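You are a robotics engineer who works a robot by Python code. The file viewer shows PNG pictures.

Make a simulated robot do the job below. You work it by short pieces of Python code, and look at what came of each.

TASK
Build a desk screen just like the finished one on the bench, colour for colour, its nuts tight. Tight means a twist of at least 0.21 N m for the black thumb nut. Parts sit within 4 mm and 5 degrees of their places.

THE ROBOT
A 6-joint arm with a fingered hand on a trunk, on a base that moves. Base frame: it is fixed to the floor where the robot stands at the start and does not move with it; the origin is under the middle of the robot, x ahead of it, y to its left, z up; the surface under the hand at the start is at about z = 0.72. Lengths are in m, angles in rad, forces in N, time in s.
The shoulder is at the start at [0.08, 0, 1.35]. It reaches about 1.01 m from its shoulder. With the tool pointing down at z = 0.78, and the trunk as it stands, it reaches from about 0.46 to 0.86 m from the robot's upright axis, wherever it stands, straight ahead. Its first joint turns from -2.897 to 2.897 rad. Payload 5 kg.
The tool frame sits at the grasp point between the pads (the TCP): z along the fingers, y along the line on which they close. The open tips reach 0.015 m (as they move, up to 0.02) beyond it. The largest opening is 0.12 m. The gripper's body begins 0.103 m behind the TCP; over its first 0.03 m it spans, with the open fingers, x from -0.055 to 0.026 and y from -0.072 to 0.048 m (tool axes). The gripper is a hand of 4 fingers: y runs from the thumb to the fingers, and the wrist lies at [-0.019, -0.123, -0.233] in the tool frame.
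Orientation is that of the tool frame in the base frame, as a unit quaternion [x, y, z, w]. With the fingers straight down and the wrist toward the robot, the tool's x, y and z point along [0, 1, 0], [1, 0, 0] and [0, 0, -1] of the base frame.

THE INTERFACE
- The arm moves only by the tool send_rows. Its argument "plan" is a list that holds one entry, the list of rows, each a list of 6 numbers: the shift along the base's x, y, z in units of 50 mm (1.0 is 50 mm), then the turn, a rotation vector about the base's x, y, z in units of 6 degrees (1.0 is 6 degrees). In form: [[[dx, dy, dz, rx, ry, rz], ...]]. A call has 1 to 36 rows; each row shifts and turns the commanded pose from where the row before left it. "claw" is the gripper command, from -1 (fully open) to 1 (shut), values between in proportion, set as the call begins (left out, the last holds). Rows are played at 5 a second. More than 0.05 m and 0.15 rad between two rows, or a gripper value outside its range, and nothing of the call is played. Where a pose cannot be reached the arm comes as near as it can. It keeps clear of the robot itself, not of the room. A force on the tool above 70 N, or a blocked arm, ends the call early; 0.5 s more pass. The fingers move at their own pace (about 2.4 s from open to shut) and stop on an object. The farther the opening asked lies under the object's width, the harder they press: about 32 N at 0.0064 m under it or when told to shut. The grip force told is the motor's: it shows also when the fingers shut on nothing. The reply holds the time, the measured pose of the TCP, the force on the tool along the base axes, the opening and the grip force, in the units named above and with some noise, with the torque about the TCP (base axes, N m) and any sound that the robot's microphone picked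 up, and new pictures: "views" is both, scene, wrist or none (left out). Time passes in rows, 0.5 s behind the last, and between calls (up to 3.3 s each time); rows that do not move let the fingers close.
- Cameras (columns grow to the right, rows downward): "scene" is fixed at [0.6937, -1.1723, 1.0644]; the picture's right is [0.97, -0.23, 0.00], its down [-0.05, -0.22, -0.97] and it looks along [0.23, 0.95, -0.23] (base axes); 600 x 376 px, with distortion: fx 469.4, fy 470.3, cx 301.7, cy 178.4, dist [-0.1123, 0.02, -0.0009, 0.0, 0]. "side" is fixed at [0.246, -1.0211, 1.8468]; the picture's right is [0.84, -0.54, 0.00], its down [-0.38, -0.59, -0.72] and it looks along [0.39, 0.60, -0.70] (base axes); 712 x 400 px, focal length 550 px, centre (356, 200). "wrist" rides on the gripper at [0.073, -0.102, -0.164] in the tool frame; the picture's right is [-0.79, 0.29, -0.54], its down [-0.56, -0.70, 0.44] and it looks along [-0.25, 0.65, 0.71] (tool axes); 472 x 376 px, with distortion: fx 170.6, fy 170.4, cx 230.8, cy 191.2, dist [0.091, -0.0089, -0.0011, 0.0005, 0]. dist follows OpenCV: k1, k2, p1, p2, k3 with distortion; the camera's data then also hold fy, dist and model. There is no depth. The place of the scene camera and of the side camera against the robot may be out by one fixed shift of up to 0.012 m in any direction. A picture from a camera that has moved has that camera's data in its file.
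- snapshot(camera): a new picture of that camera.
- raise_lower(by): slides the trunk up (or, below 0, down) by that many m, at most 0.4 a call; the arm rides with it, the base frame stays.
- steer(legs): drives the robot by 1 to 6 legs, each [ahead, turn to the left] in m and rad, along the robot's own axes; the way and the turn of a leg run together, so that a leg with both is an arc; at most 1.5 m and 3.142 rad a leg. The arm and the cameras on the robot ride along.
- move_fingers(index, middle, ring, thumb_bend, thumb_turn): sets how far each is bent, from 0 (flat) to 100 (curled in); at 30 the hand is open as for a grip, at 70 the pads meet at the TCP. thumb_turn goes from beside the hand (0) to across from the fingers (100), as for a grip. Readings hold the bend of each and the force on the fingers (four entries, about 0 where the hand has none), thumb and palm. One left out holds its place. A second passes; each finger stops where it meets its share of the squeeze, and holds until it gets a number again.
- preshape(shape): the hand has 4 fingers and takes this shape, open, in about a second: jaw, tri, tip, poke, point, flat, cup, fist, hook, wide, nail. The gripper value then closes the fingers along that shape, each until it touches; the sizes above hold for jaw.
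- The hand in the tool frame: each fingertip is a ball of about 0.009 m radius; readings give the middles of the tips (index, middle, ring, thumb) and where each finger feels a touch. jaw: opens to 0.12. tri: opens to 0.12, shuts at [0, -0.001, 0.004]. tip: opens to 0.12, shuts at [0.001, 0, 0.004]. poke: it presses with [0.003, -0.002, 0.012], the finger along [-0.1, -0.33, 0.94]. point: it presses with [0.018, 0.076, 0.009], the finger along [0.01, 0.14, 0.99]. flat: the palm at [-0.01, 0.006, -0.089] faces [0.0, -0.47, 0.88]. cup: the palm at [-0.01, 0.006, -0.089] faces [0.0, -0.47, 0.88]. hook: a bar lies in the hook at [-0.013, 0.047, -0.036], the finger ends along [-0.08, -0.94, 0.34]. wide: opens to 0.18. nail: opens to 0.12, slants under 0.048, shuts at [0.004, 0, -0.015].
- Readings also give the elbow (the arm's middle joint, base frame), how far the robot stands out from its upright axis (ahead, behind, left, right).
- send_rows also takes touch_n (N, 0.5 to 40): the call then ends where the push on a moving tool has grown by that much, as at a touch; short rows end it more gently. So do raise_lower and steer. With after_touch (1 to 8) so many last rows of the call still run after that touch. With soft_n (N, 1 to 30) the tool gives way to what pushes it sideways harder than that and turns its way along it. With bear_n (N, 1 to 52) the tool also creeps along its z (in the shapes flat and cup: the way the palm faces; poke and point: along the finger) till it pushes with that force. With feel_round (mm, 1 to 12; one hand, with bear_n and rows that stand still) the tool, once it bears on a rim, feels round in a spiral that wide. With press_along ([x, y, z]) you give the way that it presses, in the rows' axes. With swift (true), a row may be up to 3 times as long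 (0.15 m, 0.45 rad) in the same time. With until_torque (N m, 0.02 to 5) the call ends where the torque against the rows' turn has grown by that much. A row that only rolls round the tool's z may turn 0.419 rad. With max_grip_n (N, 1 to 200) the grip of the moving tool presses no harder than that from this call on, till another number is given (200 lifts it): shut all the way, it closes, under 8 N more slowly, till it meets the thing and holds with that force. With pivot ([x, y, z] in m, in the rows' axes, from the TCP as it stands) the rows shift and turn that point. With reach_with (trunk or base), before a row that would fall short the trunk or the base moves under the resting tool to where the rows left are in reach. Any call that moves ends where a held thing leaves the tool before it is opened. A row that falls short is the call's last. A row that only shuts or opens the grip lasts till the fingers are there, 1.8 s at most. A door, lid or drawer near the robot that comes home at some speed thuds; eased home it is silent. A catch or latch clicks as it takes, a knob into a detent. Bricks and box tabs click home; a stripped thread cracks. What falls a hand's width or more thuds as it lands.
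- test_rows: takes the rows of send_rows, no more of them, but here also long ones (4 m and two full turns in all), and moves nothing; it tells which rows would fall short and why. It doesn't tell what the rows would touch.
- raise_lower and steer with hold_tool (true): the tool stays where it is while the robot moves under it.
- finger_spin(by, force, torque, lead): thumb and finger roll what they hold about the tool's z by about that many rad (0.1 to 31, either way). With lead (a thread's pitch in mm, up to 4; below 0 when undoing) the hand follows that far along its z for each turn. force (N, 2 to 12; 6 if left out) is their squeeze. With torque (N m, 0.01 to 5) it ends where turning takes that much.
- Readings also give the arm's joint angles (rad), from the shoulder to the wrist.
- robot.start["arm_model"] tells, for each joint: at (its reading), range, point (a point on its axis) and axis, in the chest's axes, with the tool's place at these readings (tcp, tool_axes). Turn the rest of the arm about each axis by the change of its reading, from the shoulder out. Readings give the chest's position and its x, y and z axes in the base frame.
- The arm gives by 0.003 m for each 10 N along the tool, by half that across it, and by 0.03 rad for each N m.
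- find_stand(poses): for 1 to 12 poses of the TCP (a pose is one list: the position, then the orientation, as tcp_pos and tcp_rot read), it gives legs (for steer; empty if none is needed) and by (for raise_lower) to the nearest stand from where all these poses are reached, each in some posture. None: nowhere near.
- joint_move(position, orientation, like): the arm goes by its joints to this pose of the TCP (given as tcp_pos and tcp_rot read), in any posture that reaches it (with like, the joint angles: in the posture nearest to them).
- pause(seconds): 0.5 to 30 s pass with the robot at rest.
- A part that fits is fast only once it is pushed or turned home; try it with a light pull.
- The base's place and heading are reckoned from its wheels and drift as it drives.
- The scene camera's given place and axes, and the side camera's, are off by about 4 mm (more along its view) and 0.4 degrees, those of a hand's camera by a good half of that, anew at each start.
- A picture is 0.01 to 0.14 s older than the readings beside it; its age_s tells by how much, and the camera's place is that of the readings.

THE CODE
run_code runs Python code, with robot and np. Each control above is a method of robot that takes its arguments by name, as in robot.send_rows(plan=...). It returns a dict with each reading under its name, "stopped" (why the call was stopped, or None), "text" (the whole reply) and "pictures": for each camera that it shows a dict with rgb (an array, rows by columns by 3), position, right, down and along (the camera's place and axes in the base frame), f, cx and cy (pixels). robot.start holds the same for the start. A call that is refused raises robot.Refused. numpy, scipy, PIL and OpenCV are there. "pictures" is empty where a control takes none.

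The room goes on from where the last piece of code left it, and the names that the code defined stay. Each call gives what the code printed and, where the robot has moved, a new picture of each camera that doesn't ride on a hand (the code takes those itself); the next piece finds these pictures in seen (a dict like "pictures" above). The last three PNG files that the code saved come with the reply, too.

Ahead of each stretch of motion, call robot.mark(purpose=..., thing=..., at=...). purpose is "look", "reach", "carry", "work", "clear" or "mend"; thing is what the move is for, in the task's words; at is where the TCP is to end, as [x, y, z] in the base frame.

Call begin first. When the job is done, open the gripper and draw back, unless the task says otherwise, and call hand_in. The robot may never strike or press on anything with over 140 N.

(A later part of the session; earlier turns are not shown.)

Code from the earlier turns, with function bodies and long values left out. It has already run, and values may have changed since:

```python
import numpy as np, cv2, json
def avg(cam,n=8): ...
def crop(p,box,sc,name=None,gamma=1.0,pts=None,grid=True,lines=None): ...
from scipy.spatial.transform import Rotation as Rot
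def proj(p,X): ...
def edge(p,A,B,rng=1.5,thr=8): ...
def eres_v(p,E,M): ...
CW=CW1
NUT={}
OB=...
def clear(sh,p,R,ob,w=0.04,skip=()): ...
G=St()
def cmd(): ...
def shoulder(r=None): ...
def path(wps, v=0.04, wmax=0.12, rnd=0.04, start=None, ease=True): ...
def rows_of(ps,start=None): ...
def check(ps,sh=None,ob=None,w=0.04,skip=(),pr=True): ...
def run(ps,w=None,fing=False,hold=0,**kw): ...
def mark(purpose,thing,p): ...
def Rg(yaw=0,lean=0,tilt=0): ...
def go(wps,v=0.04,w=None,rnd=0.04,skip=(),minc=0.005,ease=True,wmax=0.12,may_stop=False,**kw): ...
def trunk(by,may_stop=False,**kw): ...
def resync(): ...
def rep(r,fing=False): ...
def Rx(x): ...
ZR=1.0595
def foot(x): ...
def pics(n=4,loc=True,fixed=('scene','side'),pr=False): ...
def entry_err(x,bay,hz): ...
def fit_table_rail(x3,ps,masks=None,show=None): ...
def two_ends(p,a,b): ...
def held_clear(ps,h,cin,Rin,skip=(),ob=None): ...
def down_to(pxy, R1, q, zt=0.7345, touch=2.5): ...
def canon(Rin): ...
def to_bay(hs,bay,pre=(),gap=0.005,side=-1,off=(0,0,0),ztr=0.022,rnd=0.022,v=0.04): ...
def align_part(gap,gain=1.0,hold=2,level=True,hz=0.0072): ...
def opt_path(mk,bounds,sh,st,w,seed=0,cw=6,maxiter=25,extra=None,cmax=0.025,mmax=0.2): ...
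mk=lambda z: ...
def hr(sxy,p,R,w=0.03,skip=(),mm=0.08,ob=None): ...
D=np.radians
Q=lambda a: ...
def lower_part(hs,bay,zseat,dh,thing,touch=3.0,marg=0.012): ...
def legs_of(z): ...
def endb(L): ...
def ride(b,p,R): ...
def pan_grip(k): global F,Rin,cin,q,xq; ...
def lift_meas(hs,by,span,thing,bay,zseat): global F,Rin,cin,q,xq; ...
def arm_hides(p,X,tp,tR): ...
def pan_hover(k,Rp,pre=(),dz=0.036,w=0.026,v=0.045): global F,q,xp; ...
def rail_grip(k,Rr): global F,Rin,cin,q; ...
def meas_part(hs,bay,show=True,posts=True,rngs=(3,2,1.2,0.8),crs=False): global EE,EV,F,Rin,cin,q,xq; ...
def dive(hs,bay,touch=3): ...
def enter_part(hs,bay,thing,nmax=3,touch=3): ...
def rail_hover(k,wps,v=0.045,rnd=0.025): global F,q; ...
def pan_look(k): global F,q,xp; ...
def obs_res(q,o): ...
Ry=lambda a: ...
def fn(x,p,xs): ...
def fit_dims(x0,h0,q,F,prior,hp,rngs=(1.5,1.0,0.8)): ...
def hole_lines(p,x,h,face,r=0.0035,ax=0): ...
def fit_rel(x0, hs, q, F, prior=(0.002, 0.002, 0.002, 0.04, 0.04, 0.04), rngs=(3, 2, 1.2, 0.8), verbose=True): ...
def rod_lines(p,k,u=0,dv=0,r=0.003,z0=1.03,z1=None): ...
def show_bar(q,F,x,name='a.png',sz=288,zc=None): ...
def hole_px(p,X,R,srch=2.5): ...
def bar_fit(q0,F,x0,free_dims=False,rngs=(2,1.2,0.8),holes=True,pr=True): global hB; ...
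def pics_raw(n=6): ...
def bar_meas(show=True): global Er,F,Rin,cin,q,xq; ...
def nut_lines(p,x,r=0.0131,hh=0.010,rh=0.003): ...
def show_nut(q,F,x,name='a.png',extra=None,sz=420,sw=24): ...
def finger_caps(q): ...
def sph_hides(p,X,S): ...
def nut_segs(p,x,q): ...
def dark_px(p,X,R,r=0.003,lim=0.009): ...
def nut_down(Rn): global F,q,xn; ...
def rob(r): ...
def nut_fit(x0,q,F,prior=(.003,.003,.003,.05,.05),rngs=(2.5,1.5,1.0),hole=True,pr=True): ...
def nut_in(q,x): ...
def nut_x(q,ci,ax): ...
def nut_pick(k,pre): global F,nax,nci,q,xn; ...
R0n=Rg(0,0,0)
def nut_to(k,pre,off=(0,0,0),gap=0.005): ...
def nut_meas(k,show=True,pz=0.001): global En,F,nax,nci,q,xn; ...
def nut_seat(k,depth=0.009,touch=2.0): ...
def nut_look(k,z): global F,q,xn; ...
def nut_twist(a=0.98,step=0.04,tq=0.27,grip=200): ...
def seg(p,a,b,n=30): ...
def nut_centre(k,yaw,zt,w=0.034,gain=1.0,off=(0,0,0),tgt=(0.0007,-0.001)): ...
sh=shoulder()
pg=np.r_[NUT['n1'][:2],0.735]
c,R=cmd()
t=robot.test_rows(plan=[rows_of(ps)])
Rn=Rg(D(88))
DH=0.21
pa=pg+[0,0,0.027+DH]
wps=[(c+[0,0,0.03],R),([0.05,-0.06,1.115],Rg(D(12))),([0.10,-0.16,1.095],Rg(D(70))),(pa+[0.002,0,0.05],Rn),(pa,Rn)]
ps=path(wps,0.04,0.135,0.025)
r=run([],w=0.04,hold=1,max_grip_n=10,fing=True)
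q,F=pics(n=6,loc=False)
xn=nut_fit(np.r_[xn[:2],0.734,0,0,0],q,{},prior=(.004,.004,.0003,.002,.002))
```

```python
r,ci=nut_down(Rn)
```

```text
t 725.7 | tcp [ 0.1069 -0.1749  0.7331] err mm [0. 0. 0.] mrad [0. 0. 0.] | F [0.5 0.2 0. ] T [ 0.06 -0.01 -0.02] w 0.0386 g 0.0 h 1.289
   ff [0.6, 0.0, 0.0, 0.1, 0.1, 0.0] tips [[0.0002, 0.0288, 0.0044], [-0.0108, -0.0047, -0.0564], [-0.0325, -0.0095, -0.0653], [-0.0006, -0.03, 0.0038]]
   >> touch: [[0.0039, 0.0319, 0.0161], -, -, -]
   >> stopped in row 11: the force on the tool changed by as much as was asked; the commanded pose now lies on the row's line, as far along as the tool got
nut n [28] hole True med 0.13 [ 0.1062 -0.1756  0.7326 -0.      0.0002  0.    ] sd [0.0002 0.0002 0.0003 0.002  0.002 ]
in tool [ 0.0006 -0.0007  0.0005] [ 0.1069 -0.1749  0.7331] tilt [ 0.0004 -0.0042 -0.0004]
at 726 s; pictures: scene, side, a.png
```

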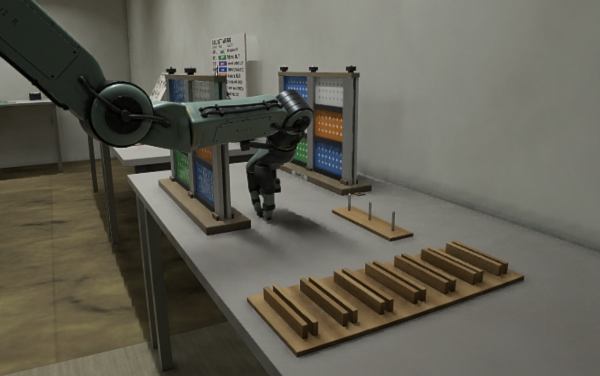

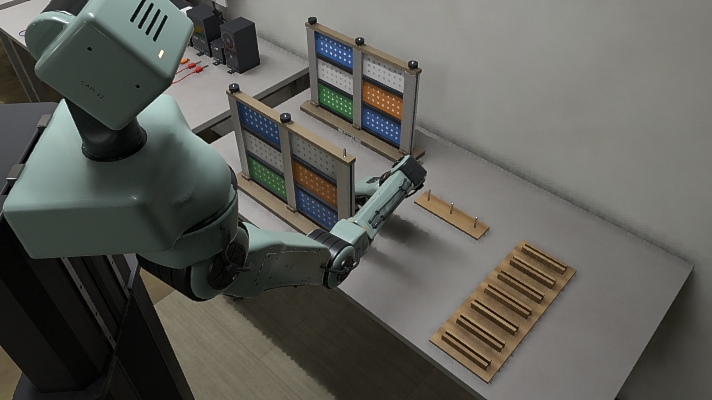

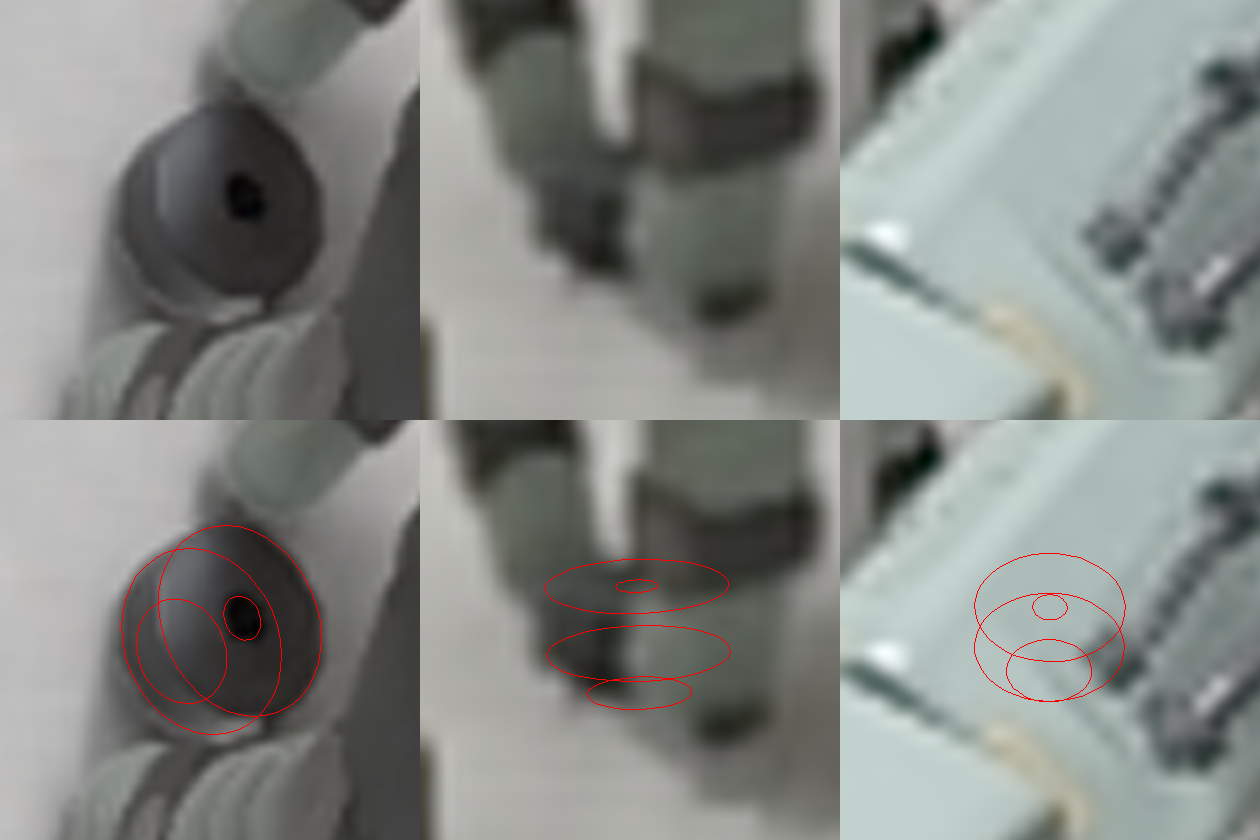

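```python
sh=shoulder()
for h in (1.45,1.496,1.52,1.54,1.555):
    print(h,[('%d'%y,'%.2f'%clear(np.r_[sh[:2],h],[0,-0.2,z],Rg(D(y)),OB,0.03)[1]) for y,z in ((88,1.11),(45,1.11),(15,1.10),(28,1.054),(12,1.054),(0,1.054),(-15,1.054),(-32,1.054),(-32,1.10))])
print(G.r['text'])
```

```text
1.45 [('88', '-0.09'), ('45', '0.08'), ('15', '0.13'), ('28', '0.27'), ('12', '0.26'), ('0', '0.23'), ('-15', '0.17'), ('-32', '0.06'), ('-32', '-0.03')]
1.496 [('88', '-0.01'), ('45', '0.20'), ('15', '0.27'), ('28', '0.40'), ('12', '0.40'), ('0', '0.36'), ('-15', '0.28'), ('-32', '0.17'), ('-32', '0.06')]
1.52 [('88', '0.03'), ('45', '0.27'), ('15', '0.34'), ('28', '0.47'), ('12', '0.47'), ('0', '0.43'), ('-15', '0.35'), ('-32', '0.22'), ('-32', '0.12')]
1.54 [('88', '0.07'), ('45', '0.32'), ('15', '0.40'), ('28', '0.53'), ('12', '0.52'), ('0', '0.48'), ('-15', '0.40'), ('-32', '0.27'), ('-32', '0.16')]
1.555 [('88', '0.10'), ('45', '0.36'), ('15', '0.44'), ('28', '0.57'), ('12', '0.57'), ('0', '0.53'), ('-15', '0.44'), ('-32', '0.30'), ('-32', '0.20')]
t: 725.7
tcp_pos: [0.8425, -0.1383, 0.735]
tcp_rot: [-0.118, 0.993, 0.001, 0.001]
wrist_force: [0.4, 0.3, 0.0]
ft_torque: [0.06, 0.01, -0.02]
gripper_width: 0.0386
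finger_force: 0.0
shape: tip
bend: [56.0, 93.0, 95.0, 57.0, 100.0]
finger forces: [0.6, 0.0, 0.0, 0.1, 0.1, 0.0]
fingertips: [[0.0002, 0.0288, 0.0044], [-0.0108, -0.0047, -0.0564], [-0.0325, -0.0095, -0.0653], [-0.0006, -0.03, 0.0038]]
touch: [[0.0039, 0.0319, 0.0161], -, -, -]
joint angles: [-0.911, 0.649, 0.0, 0.974, 0.635, -1.497, -1.393]
elbow: [0.5753, -0.4, 0.9892]
joints allow a turn about the tool's z of: [3.142, -0.349]
trunk travel left (down, up): [-0.569, 0.271]
robot x, y, heading: [0.2544, -0.4724, -0.485]
stands out: [0.525, 0.296, 0.637, 0.338]
chest position: [0.2548, -0.4715, 1.2904]
chest axes: [[0.8833, -0.4689, 0.0], [0.4689, 0.8833, -0.0001], [0.0, 0.0001, 1.0]]
stopped in row 11: the force on the tool changed by as much as was asked; the commanded pose now lies on the row's line, as far along as the tool got
at 726 s; pictures: none, as the robot has not moved
```

```python
r=run([],w=0,hold=3,max_grip_n=10,fing=True)
q,F=pics(n=5,loc=False); xn=nut_fit(np.r_[(q['tp']+q['tR']@[0.001,-0.001,0])[:2],q['tp'][2]-0.0001,0,0,0],q,{},prior=(.004,.004,.0002,.03,.03)); nci,nax=nut_in(q,xn); print('in tool',nci,nax)
assert r['finger forces'][0]>3 and 0.018<r['gripper_width']<0.03
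mark('carry','thumb nut',[0,-0.2,1.06])
trunk(0.235); print(G.r['finger forces'],G.r['touch'])
q,F=pics(n=6,loc=False); xn=nut_fit(nut_x(q,nci,nax),q,{},prior=(.002,.002,.001,.05,.05)); nci,nax=nut_in(q,xn); print('in tool',nci,nax); show_nut(q,F,xn)
R12=Rg(D(12)); c,R=cmd()
pt=np.array([0,-0.2,ZR+0.0158+0.006])-R12@nci
wps=[(c+[0,0,0.04],Rg(D(78))),([0.085,-0.19,1.095],Rg(D(45))),(pt+[0.012,0,0.024],R12),(pt,R12)]
ps=path(wps,0.04,0.135,0.022)
for p,R_ in ps: print(np.round(p,3),round(np.degrees(Rot.from_matrix(R_@R0n.T).as_rotvec()[2])),'%.3f %.2f %s'%clear(shoulder(),p,R_,OB,0.03))
```

```text
t 727.6 | tcp [ 0.1062 -0.1772  0.7348] err mm [-0.6 -2.2  1.7] mrad [-0.5  0.7 -0.1] | F [-0.1 -0.1  0.6] T [ 0.03 -0.01  0.  ] w 0.0222 g 10.0 h 1.289
   ff [9.1, 0.1, 0.0, 0.1, 8.7, 0.1] tips [[0.0024, 0.018, 0.0044], [-0.0115, -0.0032, -0.0661], [-0.0331, -0.0067, -0.0741], [-0.0001, -0.0221, 0.0035]]
   >> touch: [[0.0021, 0.0126, 0.0048], -, -, [0.0003, -0.0144, 0.0025]]
nut n [17] hole True med 0.12 [ 0.1059 -0.1776  0.7346 -0.0163  0.0262  0.    ] sd [0.0001 0.0002 0.0002 0.0223 0.0175]
in tool [ 0.0003 -0.0005  0.0001] [-0.0291  0.0172 -0.9994]
t 731.0 | tcp [ 0.1052 -0.1749  0.9679] err mm [-1.6  0.1 -0.1] mrad [4.4 9.9 0.5] | F [-0.5  0.2 -0.1] T [-0.03  0.03 -0.04] w 0.0215 g 10.1 h 1.520
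[9.0, 0.0, 0.1, 0.0, 9.1, 0.0] [[0.0013, 0.0132, 0.0054], None, None, [0.0, -0.0142, 0.0025]]
nut n [19] hole True med 0.08 [ 0.1043 -0.1754  0.9679 -0.0181  0.0229  0.    ] sd [0.0003 0.0005 0.0008 0.0252 0.0198]
in tool [ 0.0009 -0.0005  0.    ] [-0.0165  0.0234 -0.9996]
[ 0.107 -0.175  0.981] 85 0.074 0.34 top/19
[ 0.106 -0.176  1.007] 78 0.074 0.40 top/16
[ 0.102 -0.178  1.028] 71 0.070 0.45 top/17
[ 0.097 -0.182  1.046] 64 0.068 0.45 top/17
[ 0.093 -0.185  1.065] 56 0.069 0.44 rodR/17
[ 0.088 -0.188  1.084] 49 0.072 0.42 rodR/17
[ 0.079 -0.191  1.095] 42 0.071 0.40 rodR/17
[ 0.063 -0.193  1.098] 35 0.063 0.40 rodR/17
[ 0.048 -0.196  1.1  ] 28 0.058 0.38 rodR/17
[ 0.032 -0.198  1.103] 21 0.058 0.36 rodR/17
[ 0.017 -0.2    1.103] 14 0.058 0.34 rodR/17
[ 0.006 -0.201  1.091] 12 0.050 0.36 rodR/17
[ 0.001 -0.201  1.081] 12 0.042 0.39 rodR/17
at 731 s; pictures: scene, side, a.png
```

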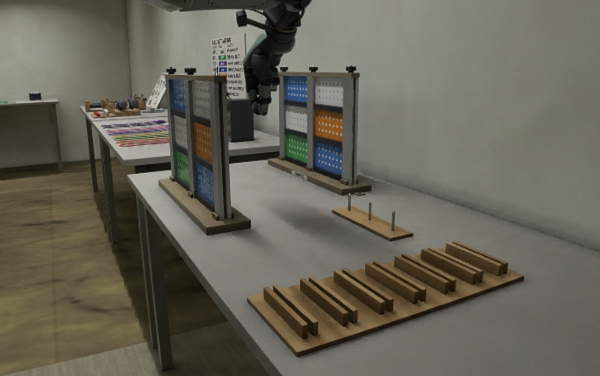

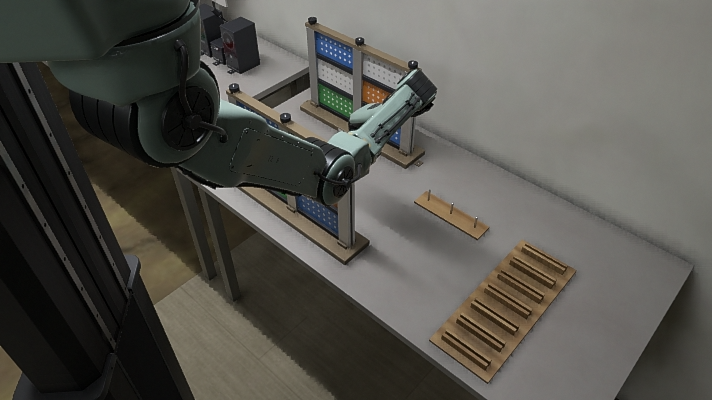

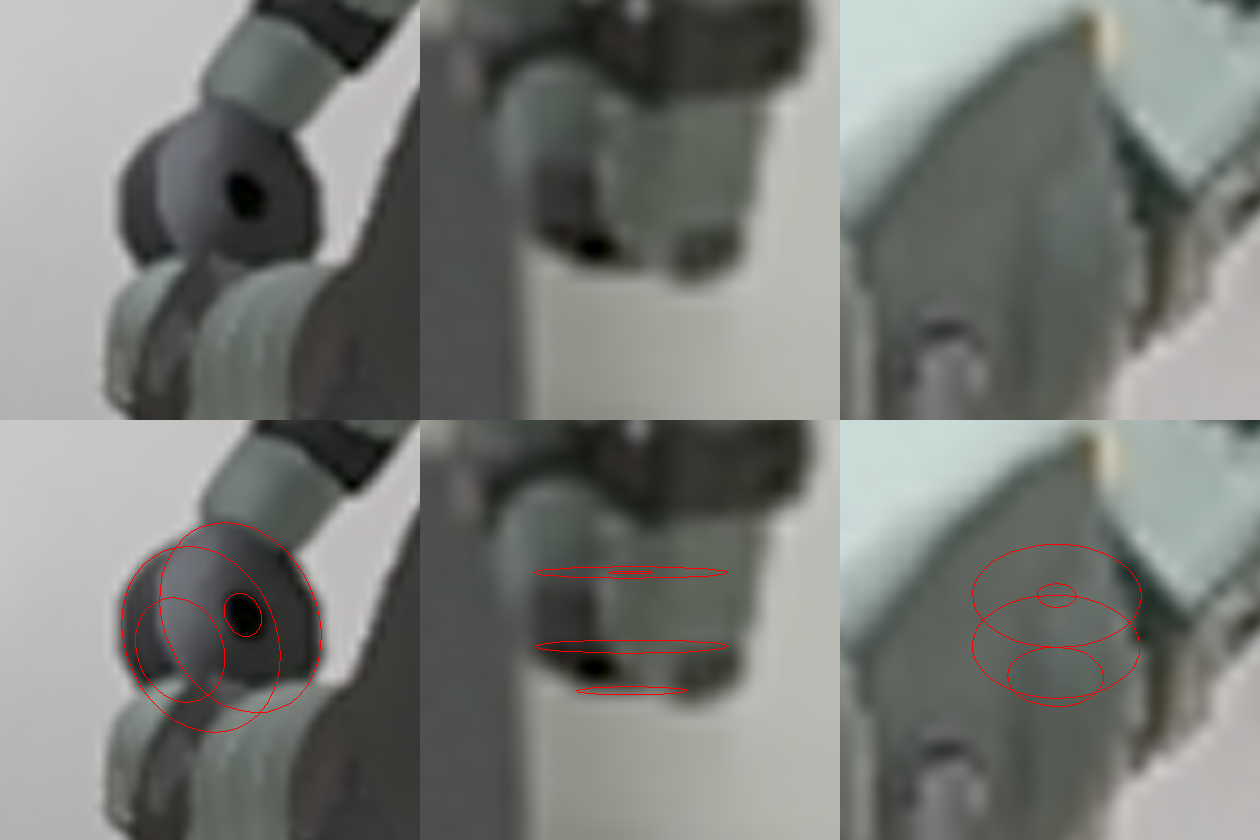

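```python
go(wps,v=0.04,wmax=0.135,rnd=0.022,hold=1,fing=True)
nut_meas('R')
def bar_du(q,vs):
    for s,z in((-1,1.0376),(1,1.0376)):
        out=[]
        for v in vs:
            a=np.array([s*0.013,v,z]); b=a+[0,0.01,0]; m=edge(q,a,b,2.0,4)
            if m is None: out.append(None); continue
            M=np.array(m[0]); e0=eres_v(q,np.array([[a,b]]),M[None]); e1=eres_v(q,np.array([[a,b]])+[0.001,0,0],M[None])
            out.append(round(float(-e0.mean()/(e1.mean()-e0.mean())),2))
        print(s,z,'edge is at du mm',out)
bar_du(q,np.arange(-0.18,-0.1,0.012))
sc=dict(CW['scene'],rgb=avg('scene',12)['rgb']); g=sc['rgb'].astype(float).mean(2)
hub=xn[:3]-0.0158*Rx(xn)[:,2]; hp=proj(sc,hub[None])[0]
print('model hub px',hp,'rod tip px',proj(sc,np.array([[0,-0.2,ZR],[0,-0.2,1.04]])))
x0=int(hp[0])-9; print('  ',np.arange(x0,x0+20))
for y in range(int(hp[1])-8,int(hp[1])+12): print(y,np.round(g[y,x0:x0+20]).astype(int))
crop(q,(150,180,300,300),8,'b.png',gamma=0.7,lines=[seg(q,[s*0.013,-0.222,1.0376],[s*0.013,0.2,1.0376],80) for s in(-1,1)]+rod_lines(q,'R',z0=1.0376,r=0.0028))
```

```text
rows 13 clear 0.041 rodR/17 at row 12; joint margin 0.34 at row 0
t 733.9 | tcp [-0.0015 -0.2035  1.0821] err mm [-2.2 -2.8  0.7] mrad [ 6.6 -0.8  3.1] | F [-0.   0.6 -0.1] T [-0.02 -0.01  0.04] w 0.0213 g 9.6 h 1.520
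   ff [9.0, 0.0, 0.0, 0.0, 9.1, 0.0] tips [[0.0024, 0.018, 0.0044], [-0.0108, -0.0033, -0.0695], [-0.0326, -0.0048, -0.0785], [-0.0003, -0.0213, 0.0032]]
   >> touch: [[0.0022, 0.0119, 0.0051], -, -, [-0.0009, -0.0145, 0.0029]]
loc: dots 111 edges 24 shift mm [-1.3  2.1  0.6] rot mrad [ 0.3  1.2 -2.3] sd [0.2 0.5 0.3 0.6 0.5 0.5] med 0.22
nut n [18, 2, 4] hole True med 0.12 [-0.0035 -0.2012  1.0819  0.008   0.0122  0.    ] sd [0.0003 0.0001 0.0004 0.0201 0.0181]
in tool [ 0.0006 -0.0002  0.0006] [-0.0035  0.0113 -0.9999] hub-rod mm [-3.6 -1.1  6.6] tool tilt mrad [  7.  -0. 210.]
-1 1.0376 edge is at du mm [-0.14, -0.14, -0.15, -0.18, -0.16, -0.11, -0.12]
1 1.0376 edge is at du mm [0.17, 0.21, 0.21, 0.25, 0.3, 0.1, 0.29]
model hub px [214.1556  61.316 ] rod tip px [[215.8529  64.6655]
 [216.219   74.4969]]
   [205 206 207 208 209 210 211 212 213 214 215 216 217 218 219 220 221 222 223 224]
53 [ 39  45  45  41  52 116 152 135 106 122 132 119 147 156 138  68  57  57  51  46]
54 [41 40 40 37 37 56 48 40 29 36 38 30 42 45 38 17 29 46 43 40]
55 [38 39 39 38 39 39  7  0  1  3  3  4  5  6  7 11 25 39 38 37]
56 [38 40 41 40 41 40 16  4  6  7  8  9 11 12 12 14 22 26 29 36]
57 [35 41 42 41 41 37  7  4  7  8  9 10 11 12 11 14 21 27 30 37]
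58 [22 38 41 38 42 35  8  3  6  7  8 10 10 10 15 13 20 30 33 37]
59 [15 32 43 49 84 94 41  5  3  4  5  5  4 20 65 55 35 33 34 36]
60 [ 19  58  93 110 139 145  62   6   0   0   0   0   0  39 138 139 104  80  53  29]
61 [ 72 115 142 146 148 140  68  42  30  33  38  49  51  52 112 119 111 107  71  49]
62 [144 149 149 145 145 146 145 146 115 122 132 165 175 149  76  72  90  90  98  76]
63 [151 149 147 143 142 144 150 149 120 131 111 152 169 162  74  92 151 136 137  92]
64 [148 147 145 143 144 143 147 147 121 134 116 149 161 163  74  90 140 125 113  78]
65 [147 146 144 144 145 144 147 149 130 138 110 133 113 160  93  97 111 106 103  99]
66 [147 146 145 145 145 145 148 154 147 142  96 110  63 168 143 147 151 152 154 157]
67 [147 146 145 145 146 146 147 152 139 126  95  73  50 163 102  95  97  94  94  93]
68 [146 146 145 146 147 147 148 145 117 113  78  34  45 151  70  56  68  72  81  63]
69 [147 146 146 146 147 146 148 144 104  90  51  17  48 161  73  61 107 127 138  85]
70 [147 146 145 145 146 146 147 144 101  90  76  26  48 161  71  58 103 132 129  76]
71 [146 146 145 145 145 145 146 152 147 141  85  26  46 155  83  73  80  88  91  78]
72 [146 146 145 144 144 143 145 153 155 157  74  17  45 155 148 147 146 144 144 144]
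at 734 s; pictures: scene, side, a.png, b.png
```

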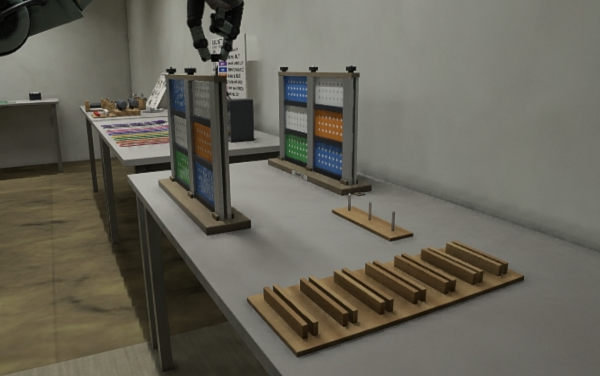

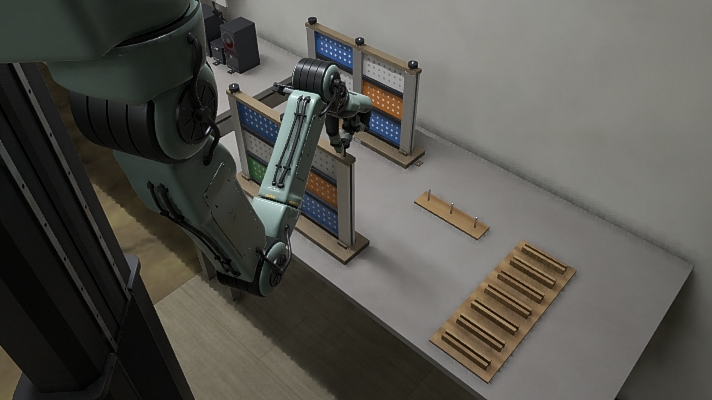

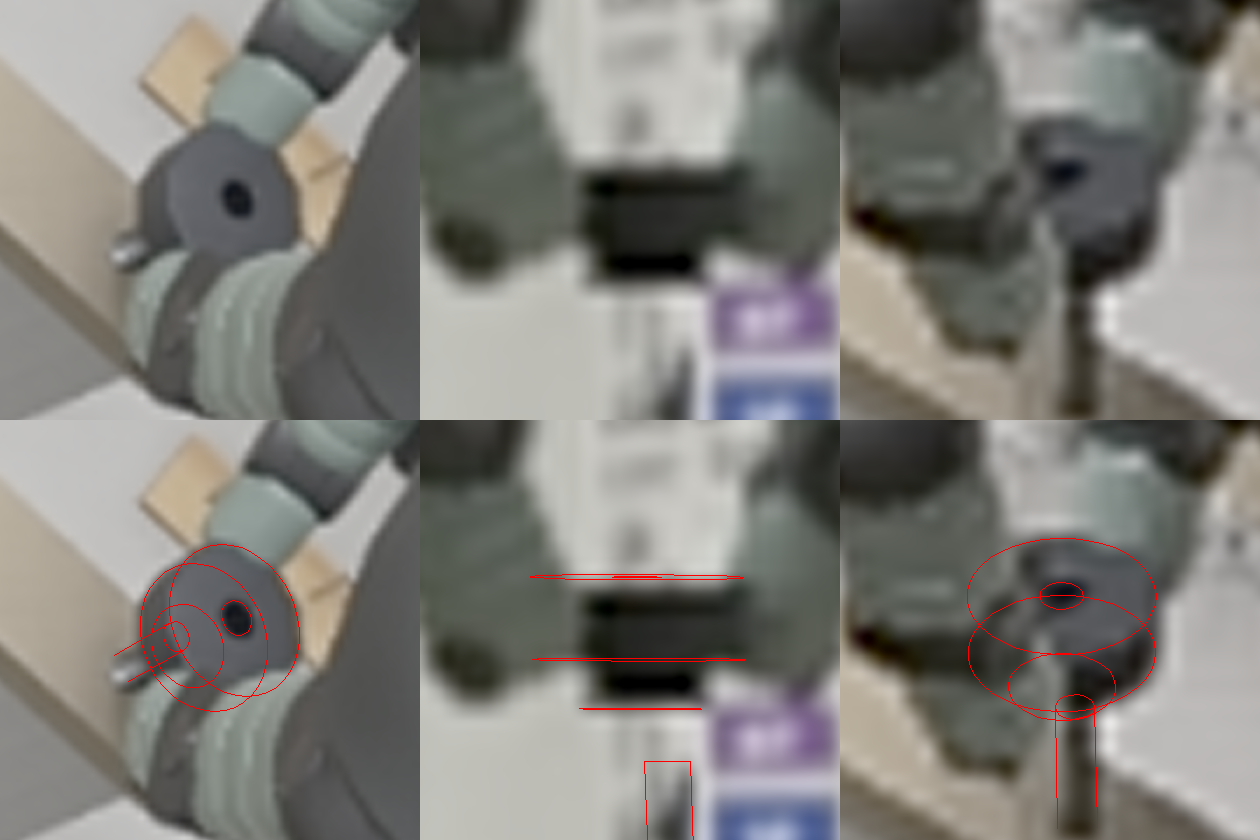

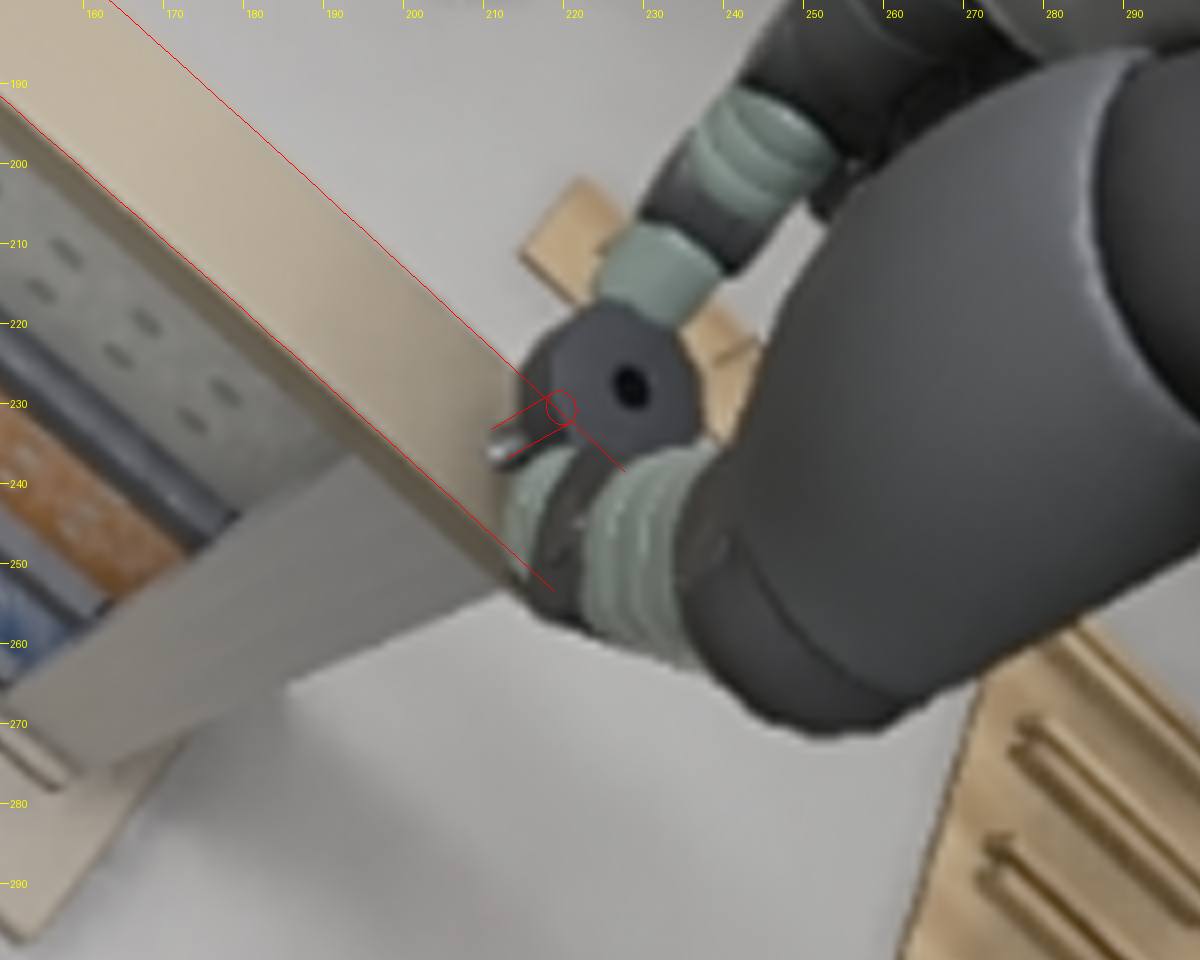

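```python
def scene_off():
    sc=dict(CW['scene'],rgb=avg('scene',12)['rgb']); g=sc['rgb'].astype(float).mean(2)
    hub=xn[:3]-0.0158*Rx(xn)[:,2]; hp=proj(sc,hub[None])[0]; print('model hub px',hp)
    x0=int(hp[0])-7; print('  ',np.arange(x0,x0+16))
    for y in range(int(hp[1])-3,int(hp[1])+4): print(y,np.round(g[y,x0:x0+16]).astype(int))
c,R=cmd(); d=np.array([0.0022,0.0003,-0.004])
run([(c+d*f,R) for f in (0.45,0.85,1)],hold=1,fing=True)
nut_meas('R'); bar_du(q,np.arange(-0.18,-0.1,0.012)); scene_off()
```

```text
t 734.8 | tcp [ 0.0015 -0.2007  1.0785] err mm [-1.4 -0.2  1.2] mrad [7.  1.4 4.8] | F [-0.6  0.2 -0.2] T [ 0.01 -0.    0.02] w 0.0213 g 10.1 h 1.520
   ff [9.0, 0.0, 0.0, 0.0, 9.0, 0.0] tips [[0.0024, 0.018, 0.0044], [-0.0108, -0.0033, -0.0695], [-0.0326, -0.0048, -0.0785], [-0.0003, -0.0213, 0.0032]]
   >> touch: [[0.0025, 0.0119, 0.0052], -, -, [0.0005, -0.0138, 0.0028]]
loc: dots 111 edges 24 shift mm [-1.5  0.6  0.2] rot mrad [-1.   0.1 -2.4] sd [0.2 0.4 0.3 0.6 0.5 0.5] med 0.2
nut n [18, 2, 4] hole True med 0.09 [-0.0002 -0.2001  1.0779 -0.0007  0.0134  0.    ] sd [0.0003 0.0001 0.0004 0.0201 0.018 ]
in tool [0.0005 0.0001 0.0009] [ 0.0041  0.013  -0.9999] hub-rod mm [-0.4 -0.1  2.6] tool tilt mrad [  6.   1. 212.]
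-1 1.0376 edge is at du mm [-0.13, -0.1, -0.13, -0.15, -0.17, -0.16, -0.18]
1 1.0376 edge is at du mm [0.22, 0.21, 0.29, 0.24, 0.24, 0.2, 0.32]
model hub px [215.6382  63.3577]
   [208 209 210 211 212 213 214 215 216 217 218 219 220 221 222 223]
60 [41 36 37 41 22  3  7  9 10 12 13 13 20 16 22 28]
61 [ 38  46  81 115  81  19   4   6   5   5   6  22  58  44  31  31]
62 [ 75 113 144 146  94  20   0   0   0   1   3  20  65  88  78  66]
63 [147 148 146 141  96  43  43  37  49  55  51  31  81 137 137 138]
64 [149 146 143 145 138 123 138 121 147 158 151  72  92 141 127 114]
65 [145 144 142 146 148 132 143 106 103 113 165  95  98 113 106 104]
66 [145 145 143 146 154 148 145  66  26  56 171 144 147 151 153 156]
at 735 s; pictures: scene, side, a.png
```

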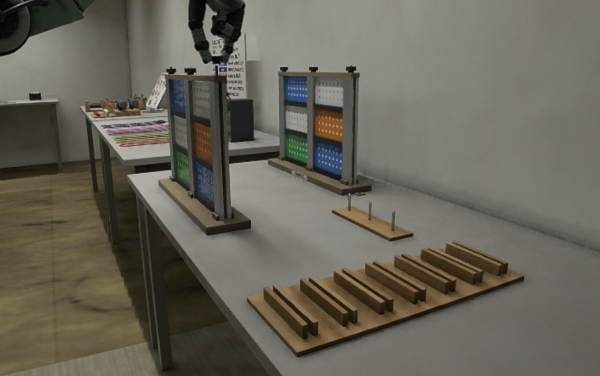

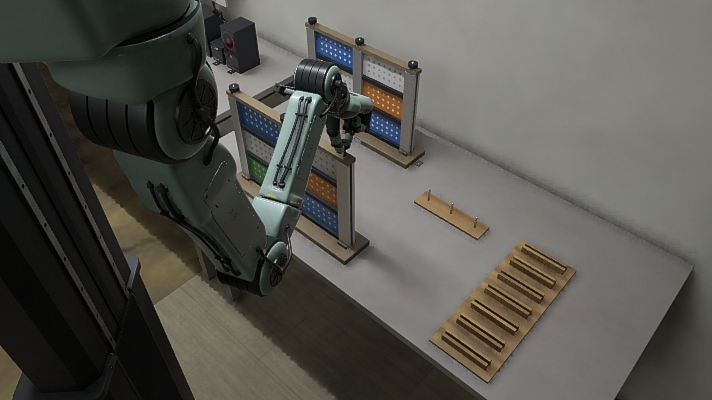

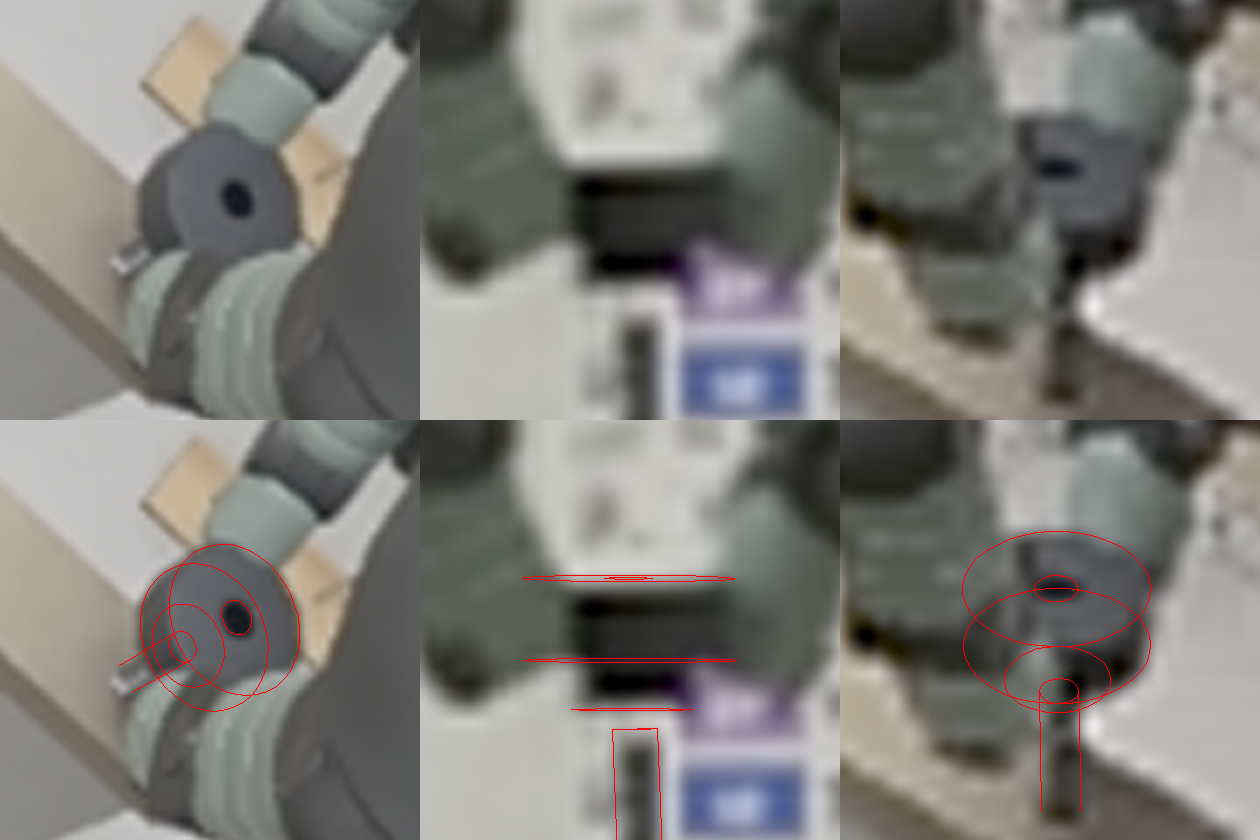

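```python
En=np.array([0.0,0.0,0.0028])
r=nut_seat('R',depth=0.0205)
```

```text
t 739.4 | tcp [ 0.0018 -0.2013  1.0589] err mm [0. 0. 0.] mrad [0. 0. 0.] | F [ 0.6 -0.6 -0. ] T [ 0.01 -0.   -0.03] w 0.0212 g 10.4 h 1.520
   ff [8.9, 0.1, 0.1, 0.0, 8.9, 0.1] tips [[0.0024, 0.018, 0.0044], [-0.0108, -0.0033, -0.0695], [-0.0326, -0.0048, -0.0785], [-0.0003, -0.0213, 0.0032]]
   >> touch: [[0.0025, 0.0123, 0.0047], -, -, [-0.0006, -0.0144, 0.003]]
   >> stopped in row 20: the force on the tool changed by as much as was asked; the commanded pose now lies on the row's line, as far along as the tool got
loc: dots 109 edges 22 shift mm [-1.6  1.2  0.7] rot mrad [-0.3  1.2 -4. ] sd [0.2 0.4 0.3 0.6 0.4 0.5] med 0.22
nut n [18, 2, 4] hole True med 0.1 [-0.0001 -0.2002  1.0585 -0.0057  0.0046  0.    ] sd [0.0003 0.0001 0.0003 0.0205 0.0183]
in tool [0.0003 0.0002 0.001 ] [ 0.0111  0.0066 -0.9999] hub-rod mm [ -0.2  -0.3 -16.8] tool tilt mrad [  7.  -0. 211.]
at 739 s; pictures: scene, side, a.png
```

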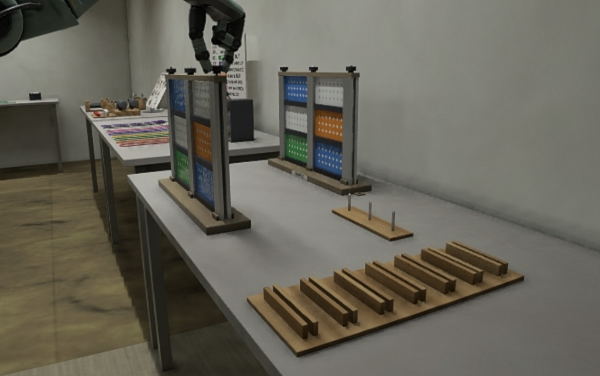

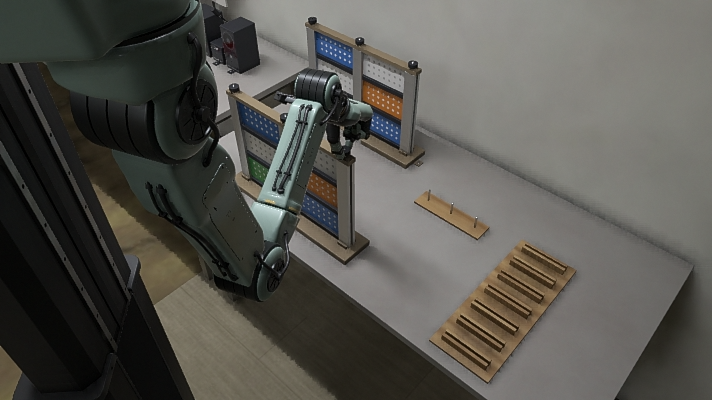

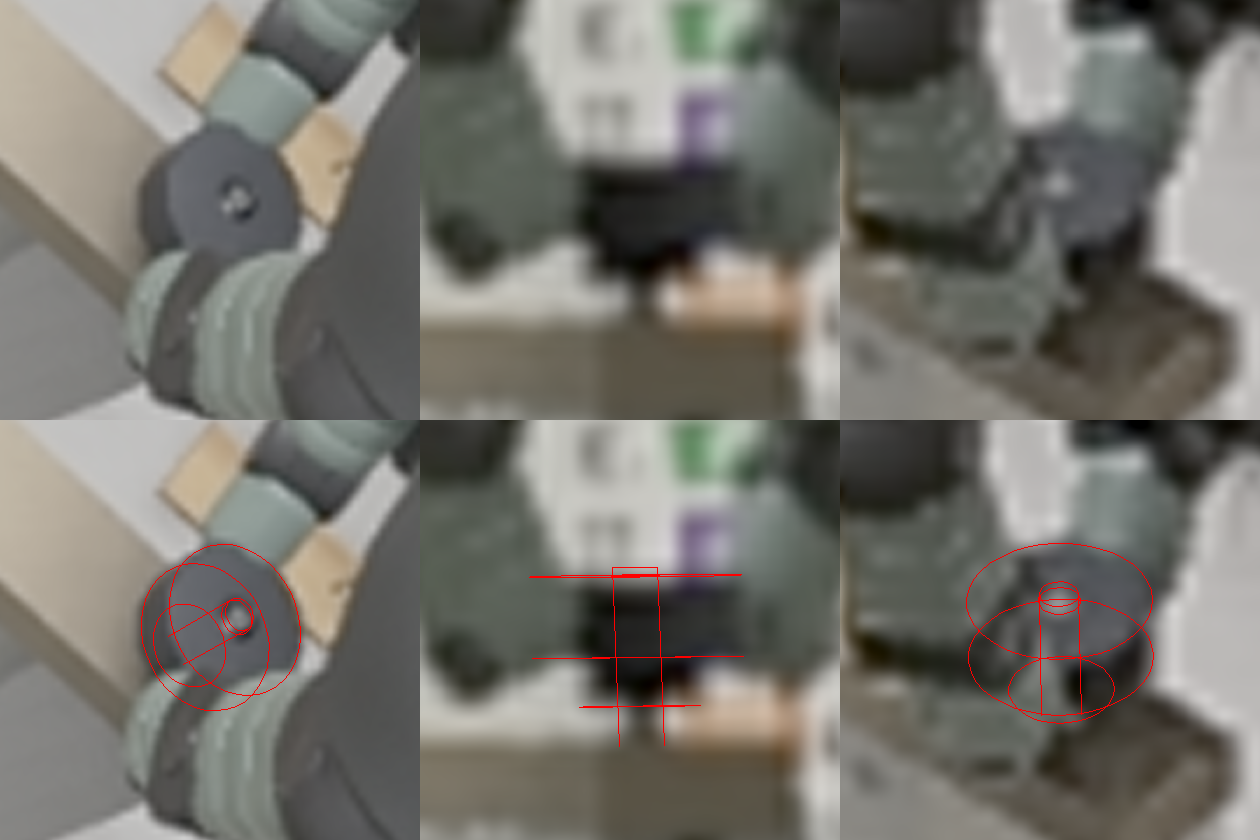

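```python
mark('work','thumb nut',[0,-0.2,1.054])
r=robot.finger_spin(by=11.5,force=6,lead=2.3); G.r=r; resync(); rep(r,True)
nut_look('R',1.056); print(q['tp'])
```

```text
t 773.5 | tcp [ 0.0015 -0.2009  1.0554] err mm [0. 0. 0.] mrad [0. 0. 0.] | F [ 0.2  1.  -0.8] T [0.01 0.03 0.02] w 0.0243 g 0.0 h 1.520
   ff [0.0, 0.1, 0.0, 0.0, 0.0, 0.0] tips [[0.0085, 0.0219, 0.0051], [-0.0112, -0.0033, -0.0608], [-0.0331, -0.0058, -0.0697], [-0.0056, -0.0236, 0.004]]
   >> fingers rolled: 11.484
   >> strokes: 17
loc: dots 109 edges 23 shift mm [-1.6  1.2  0.4] rot mrad [-0.5  1.6 -1.9] sd [0.2 0.4 0.3 0.6 0.4 0.5] med 0.23
nut n [26, 2, 5] hole False med 0.13 [-0.0003 -0.2005  1.0556 -0.0015 -0.0015  0.    ] sd [0.0002 0.0001 0.0003 0.009  0.0083]
top 1.055592214500028 [-0.0004  0.0001 -0.    ] yaw [0.0064 0.0001 0.2114]
[-0.0004 -0.2001  1.0556]
at 774 s; pictures: scene, side, a.png
```

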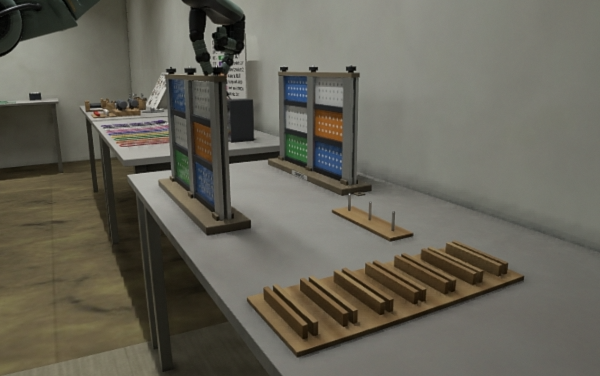

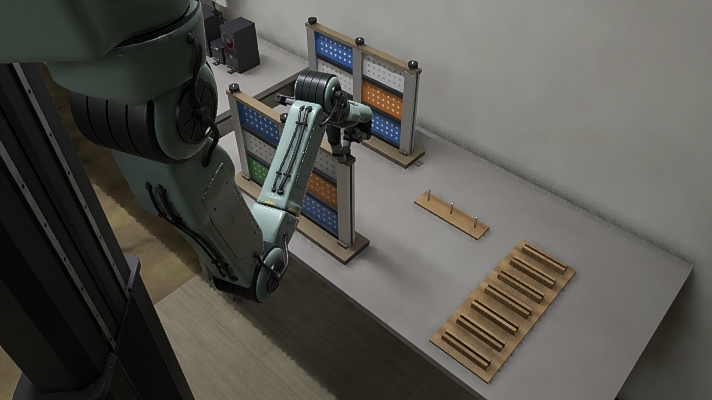

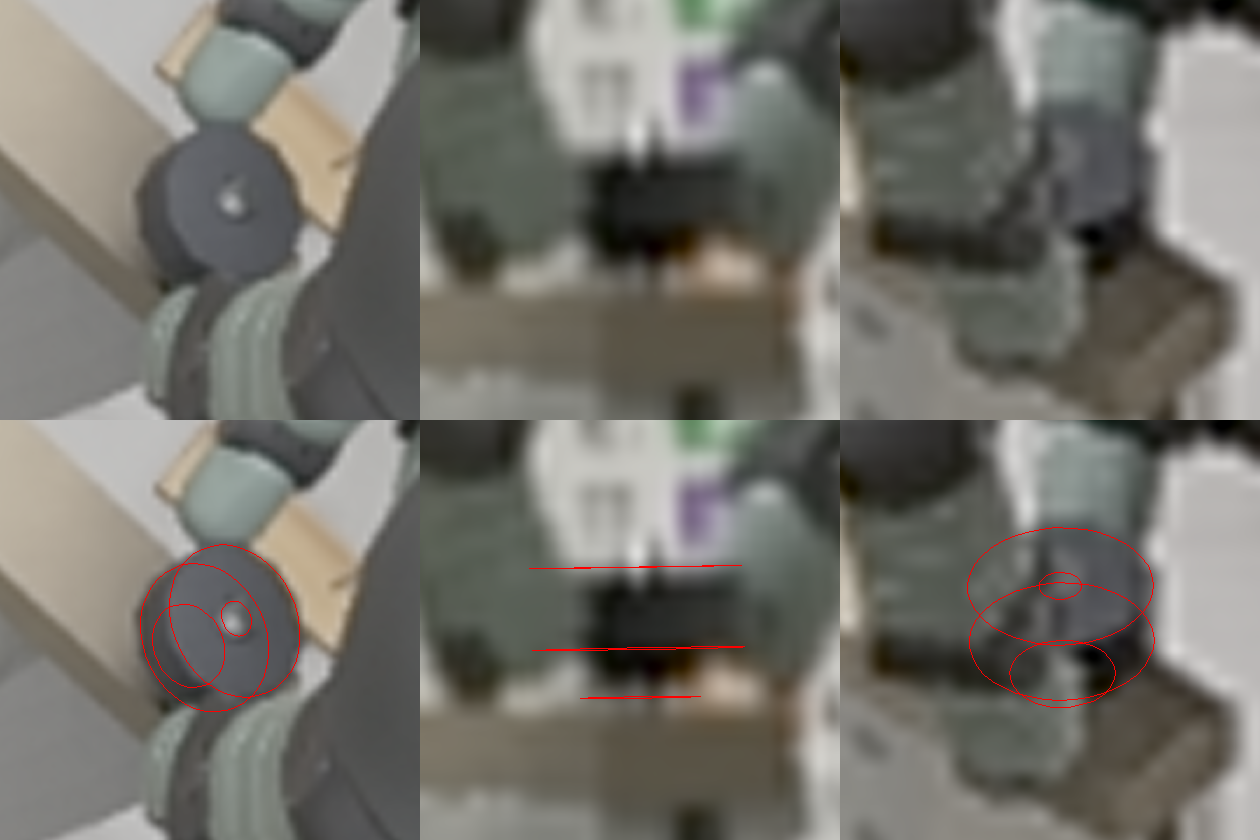

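```python
r=robot.finger_spin(by=14.0,force=8,torque=0.08,lead=1.8); G.r=r; resync(); rep(r,True)
nut_look('R',1.054); print(q['tp'])
```

```text
t 792.5 | tcp [ 0.0016 -0.2004  1.0535] err mm [0. 0. 0.] mrad [0. 0. 0.] | F [-0.8 -0.4 -0.1] T [-0.01  0.    0.04] w 0.03 g 0.0 h 1.520
   ff [0.0, 0.0, 0.0, 0.1, 0.1, 0.1] tips [[0.0009, 0.0242, 0.0044], [-0.0107, -0.0034, -0.0598], [-0.0331, -0.0058, -0.0697], [0.0015, -0.026, 0.004]]
   >> fingers rolled: 6.056
   >> strokes: 8
   >> stopped: the twist at the wrist rose to the torque asked for
loc: dots 108 edges 22 shift mm [-1.4  0.9  1.3] rot mrad [-2.4  1.5 -0.7] sd [0.2 0.5 0.3 0.6 0.5 0.6] med 0.22
nut n [23, 3, 6] hole False med 0.11 [ 0.0003 -0.2002  1.0544 -0.0034 -0.0009  0.    ] sd [0.0002 0.0001 0.0002 0.0091 0.0084]
top 1.0544132377561446 [-0.0002  0.0003  0.0004] yaw [0.0062 0.0009 0.2116]
[-0.0001 -0.2     1.0548]
at 792 s; pictures: scene, side, a.png
```

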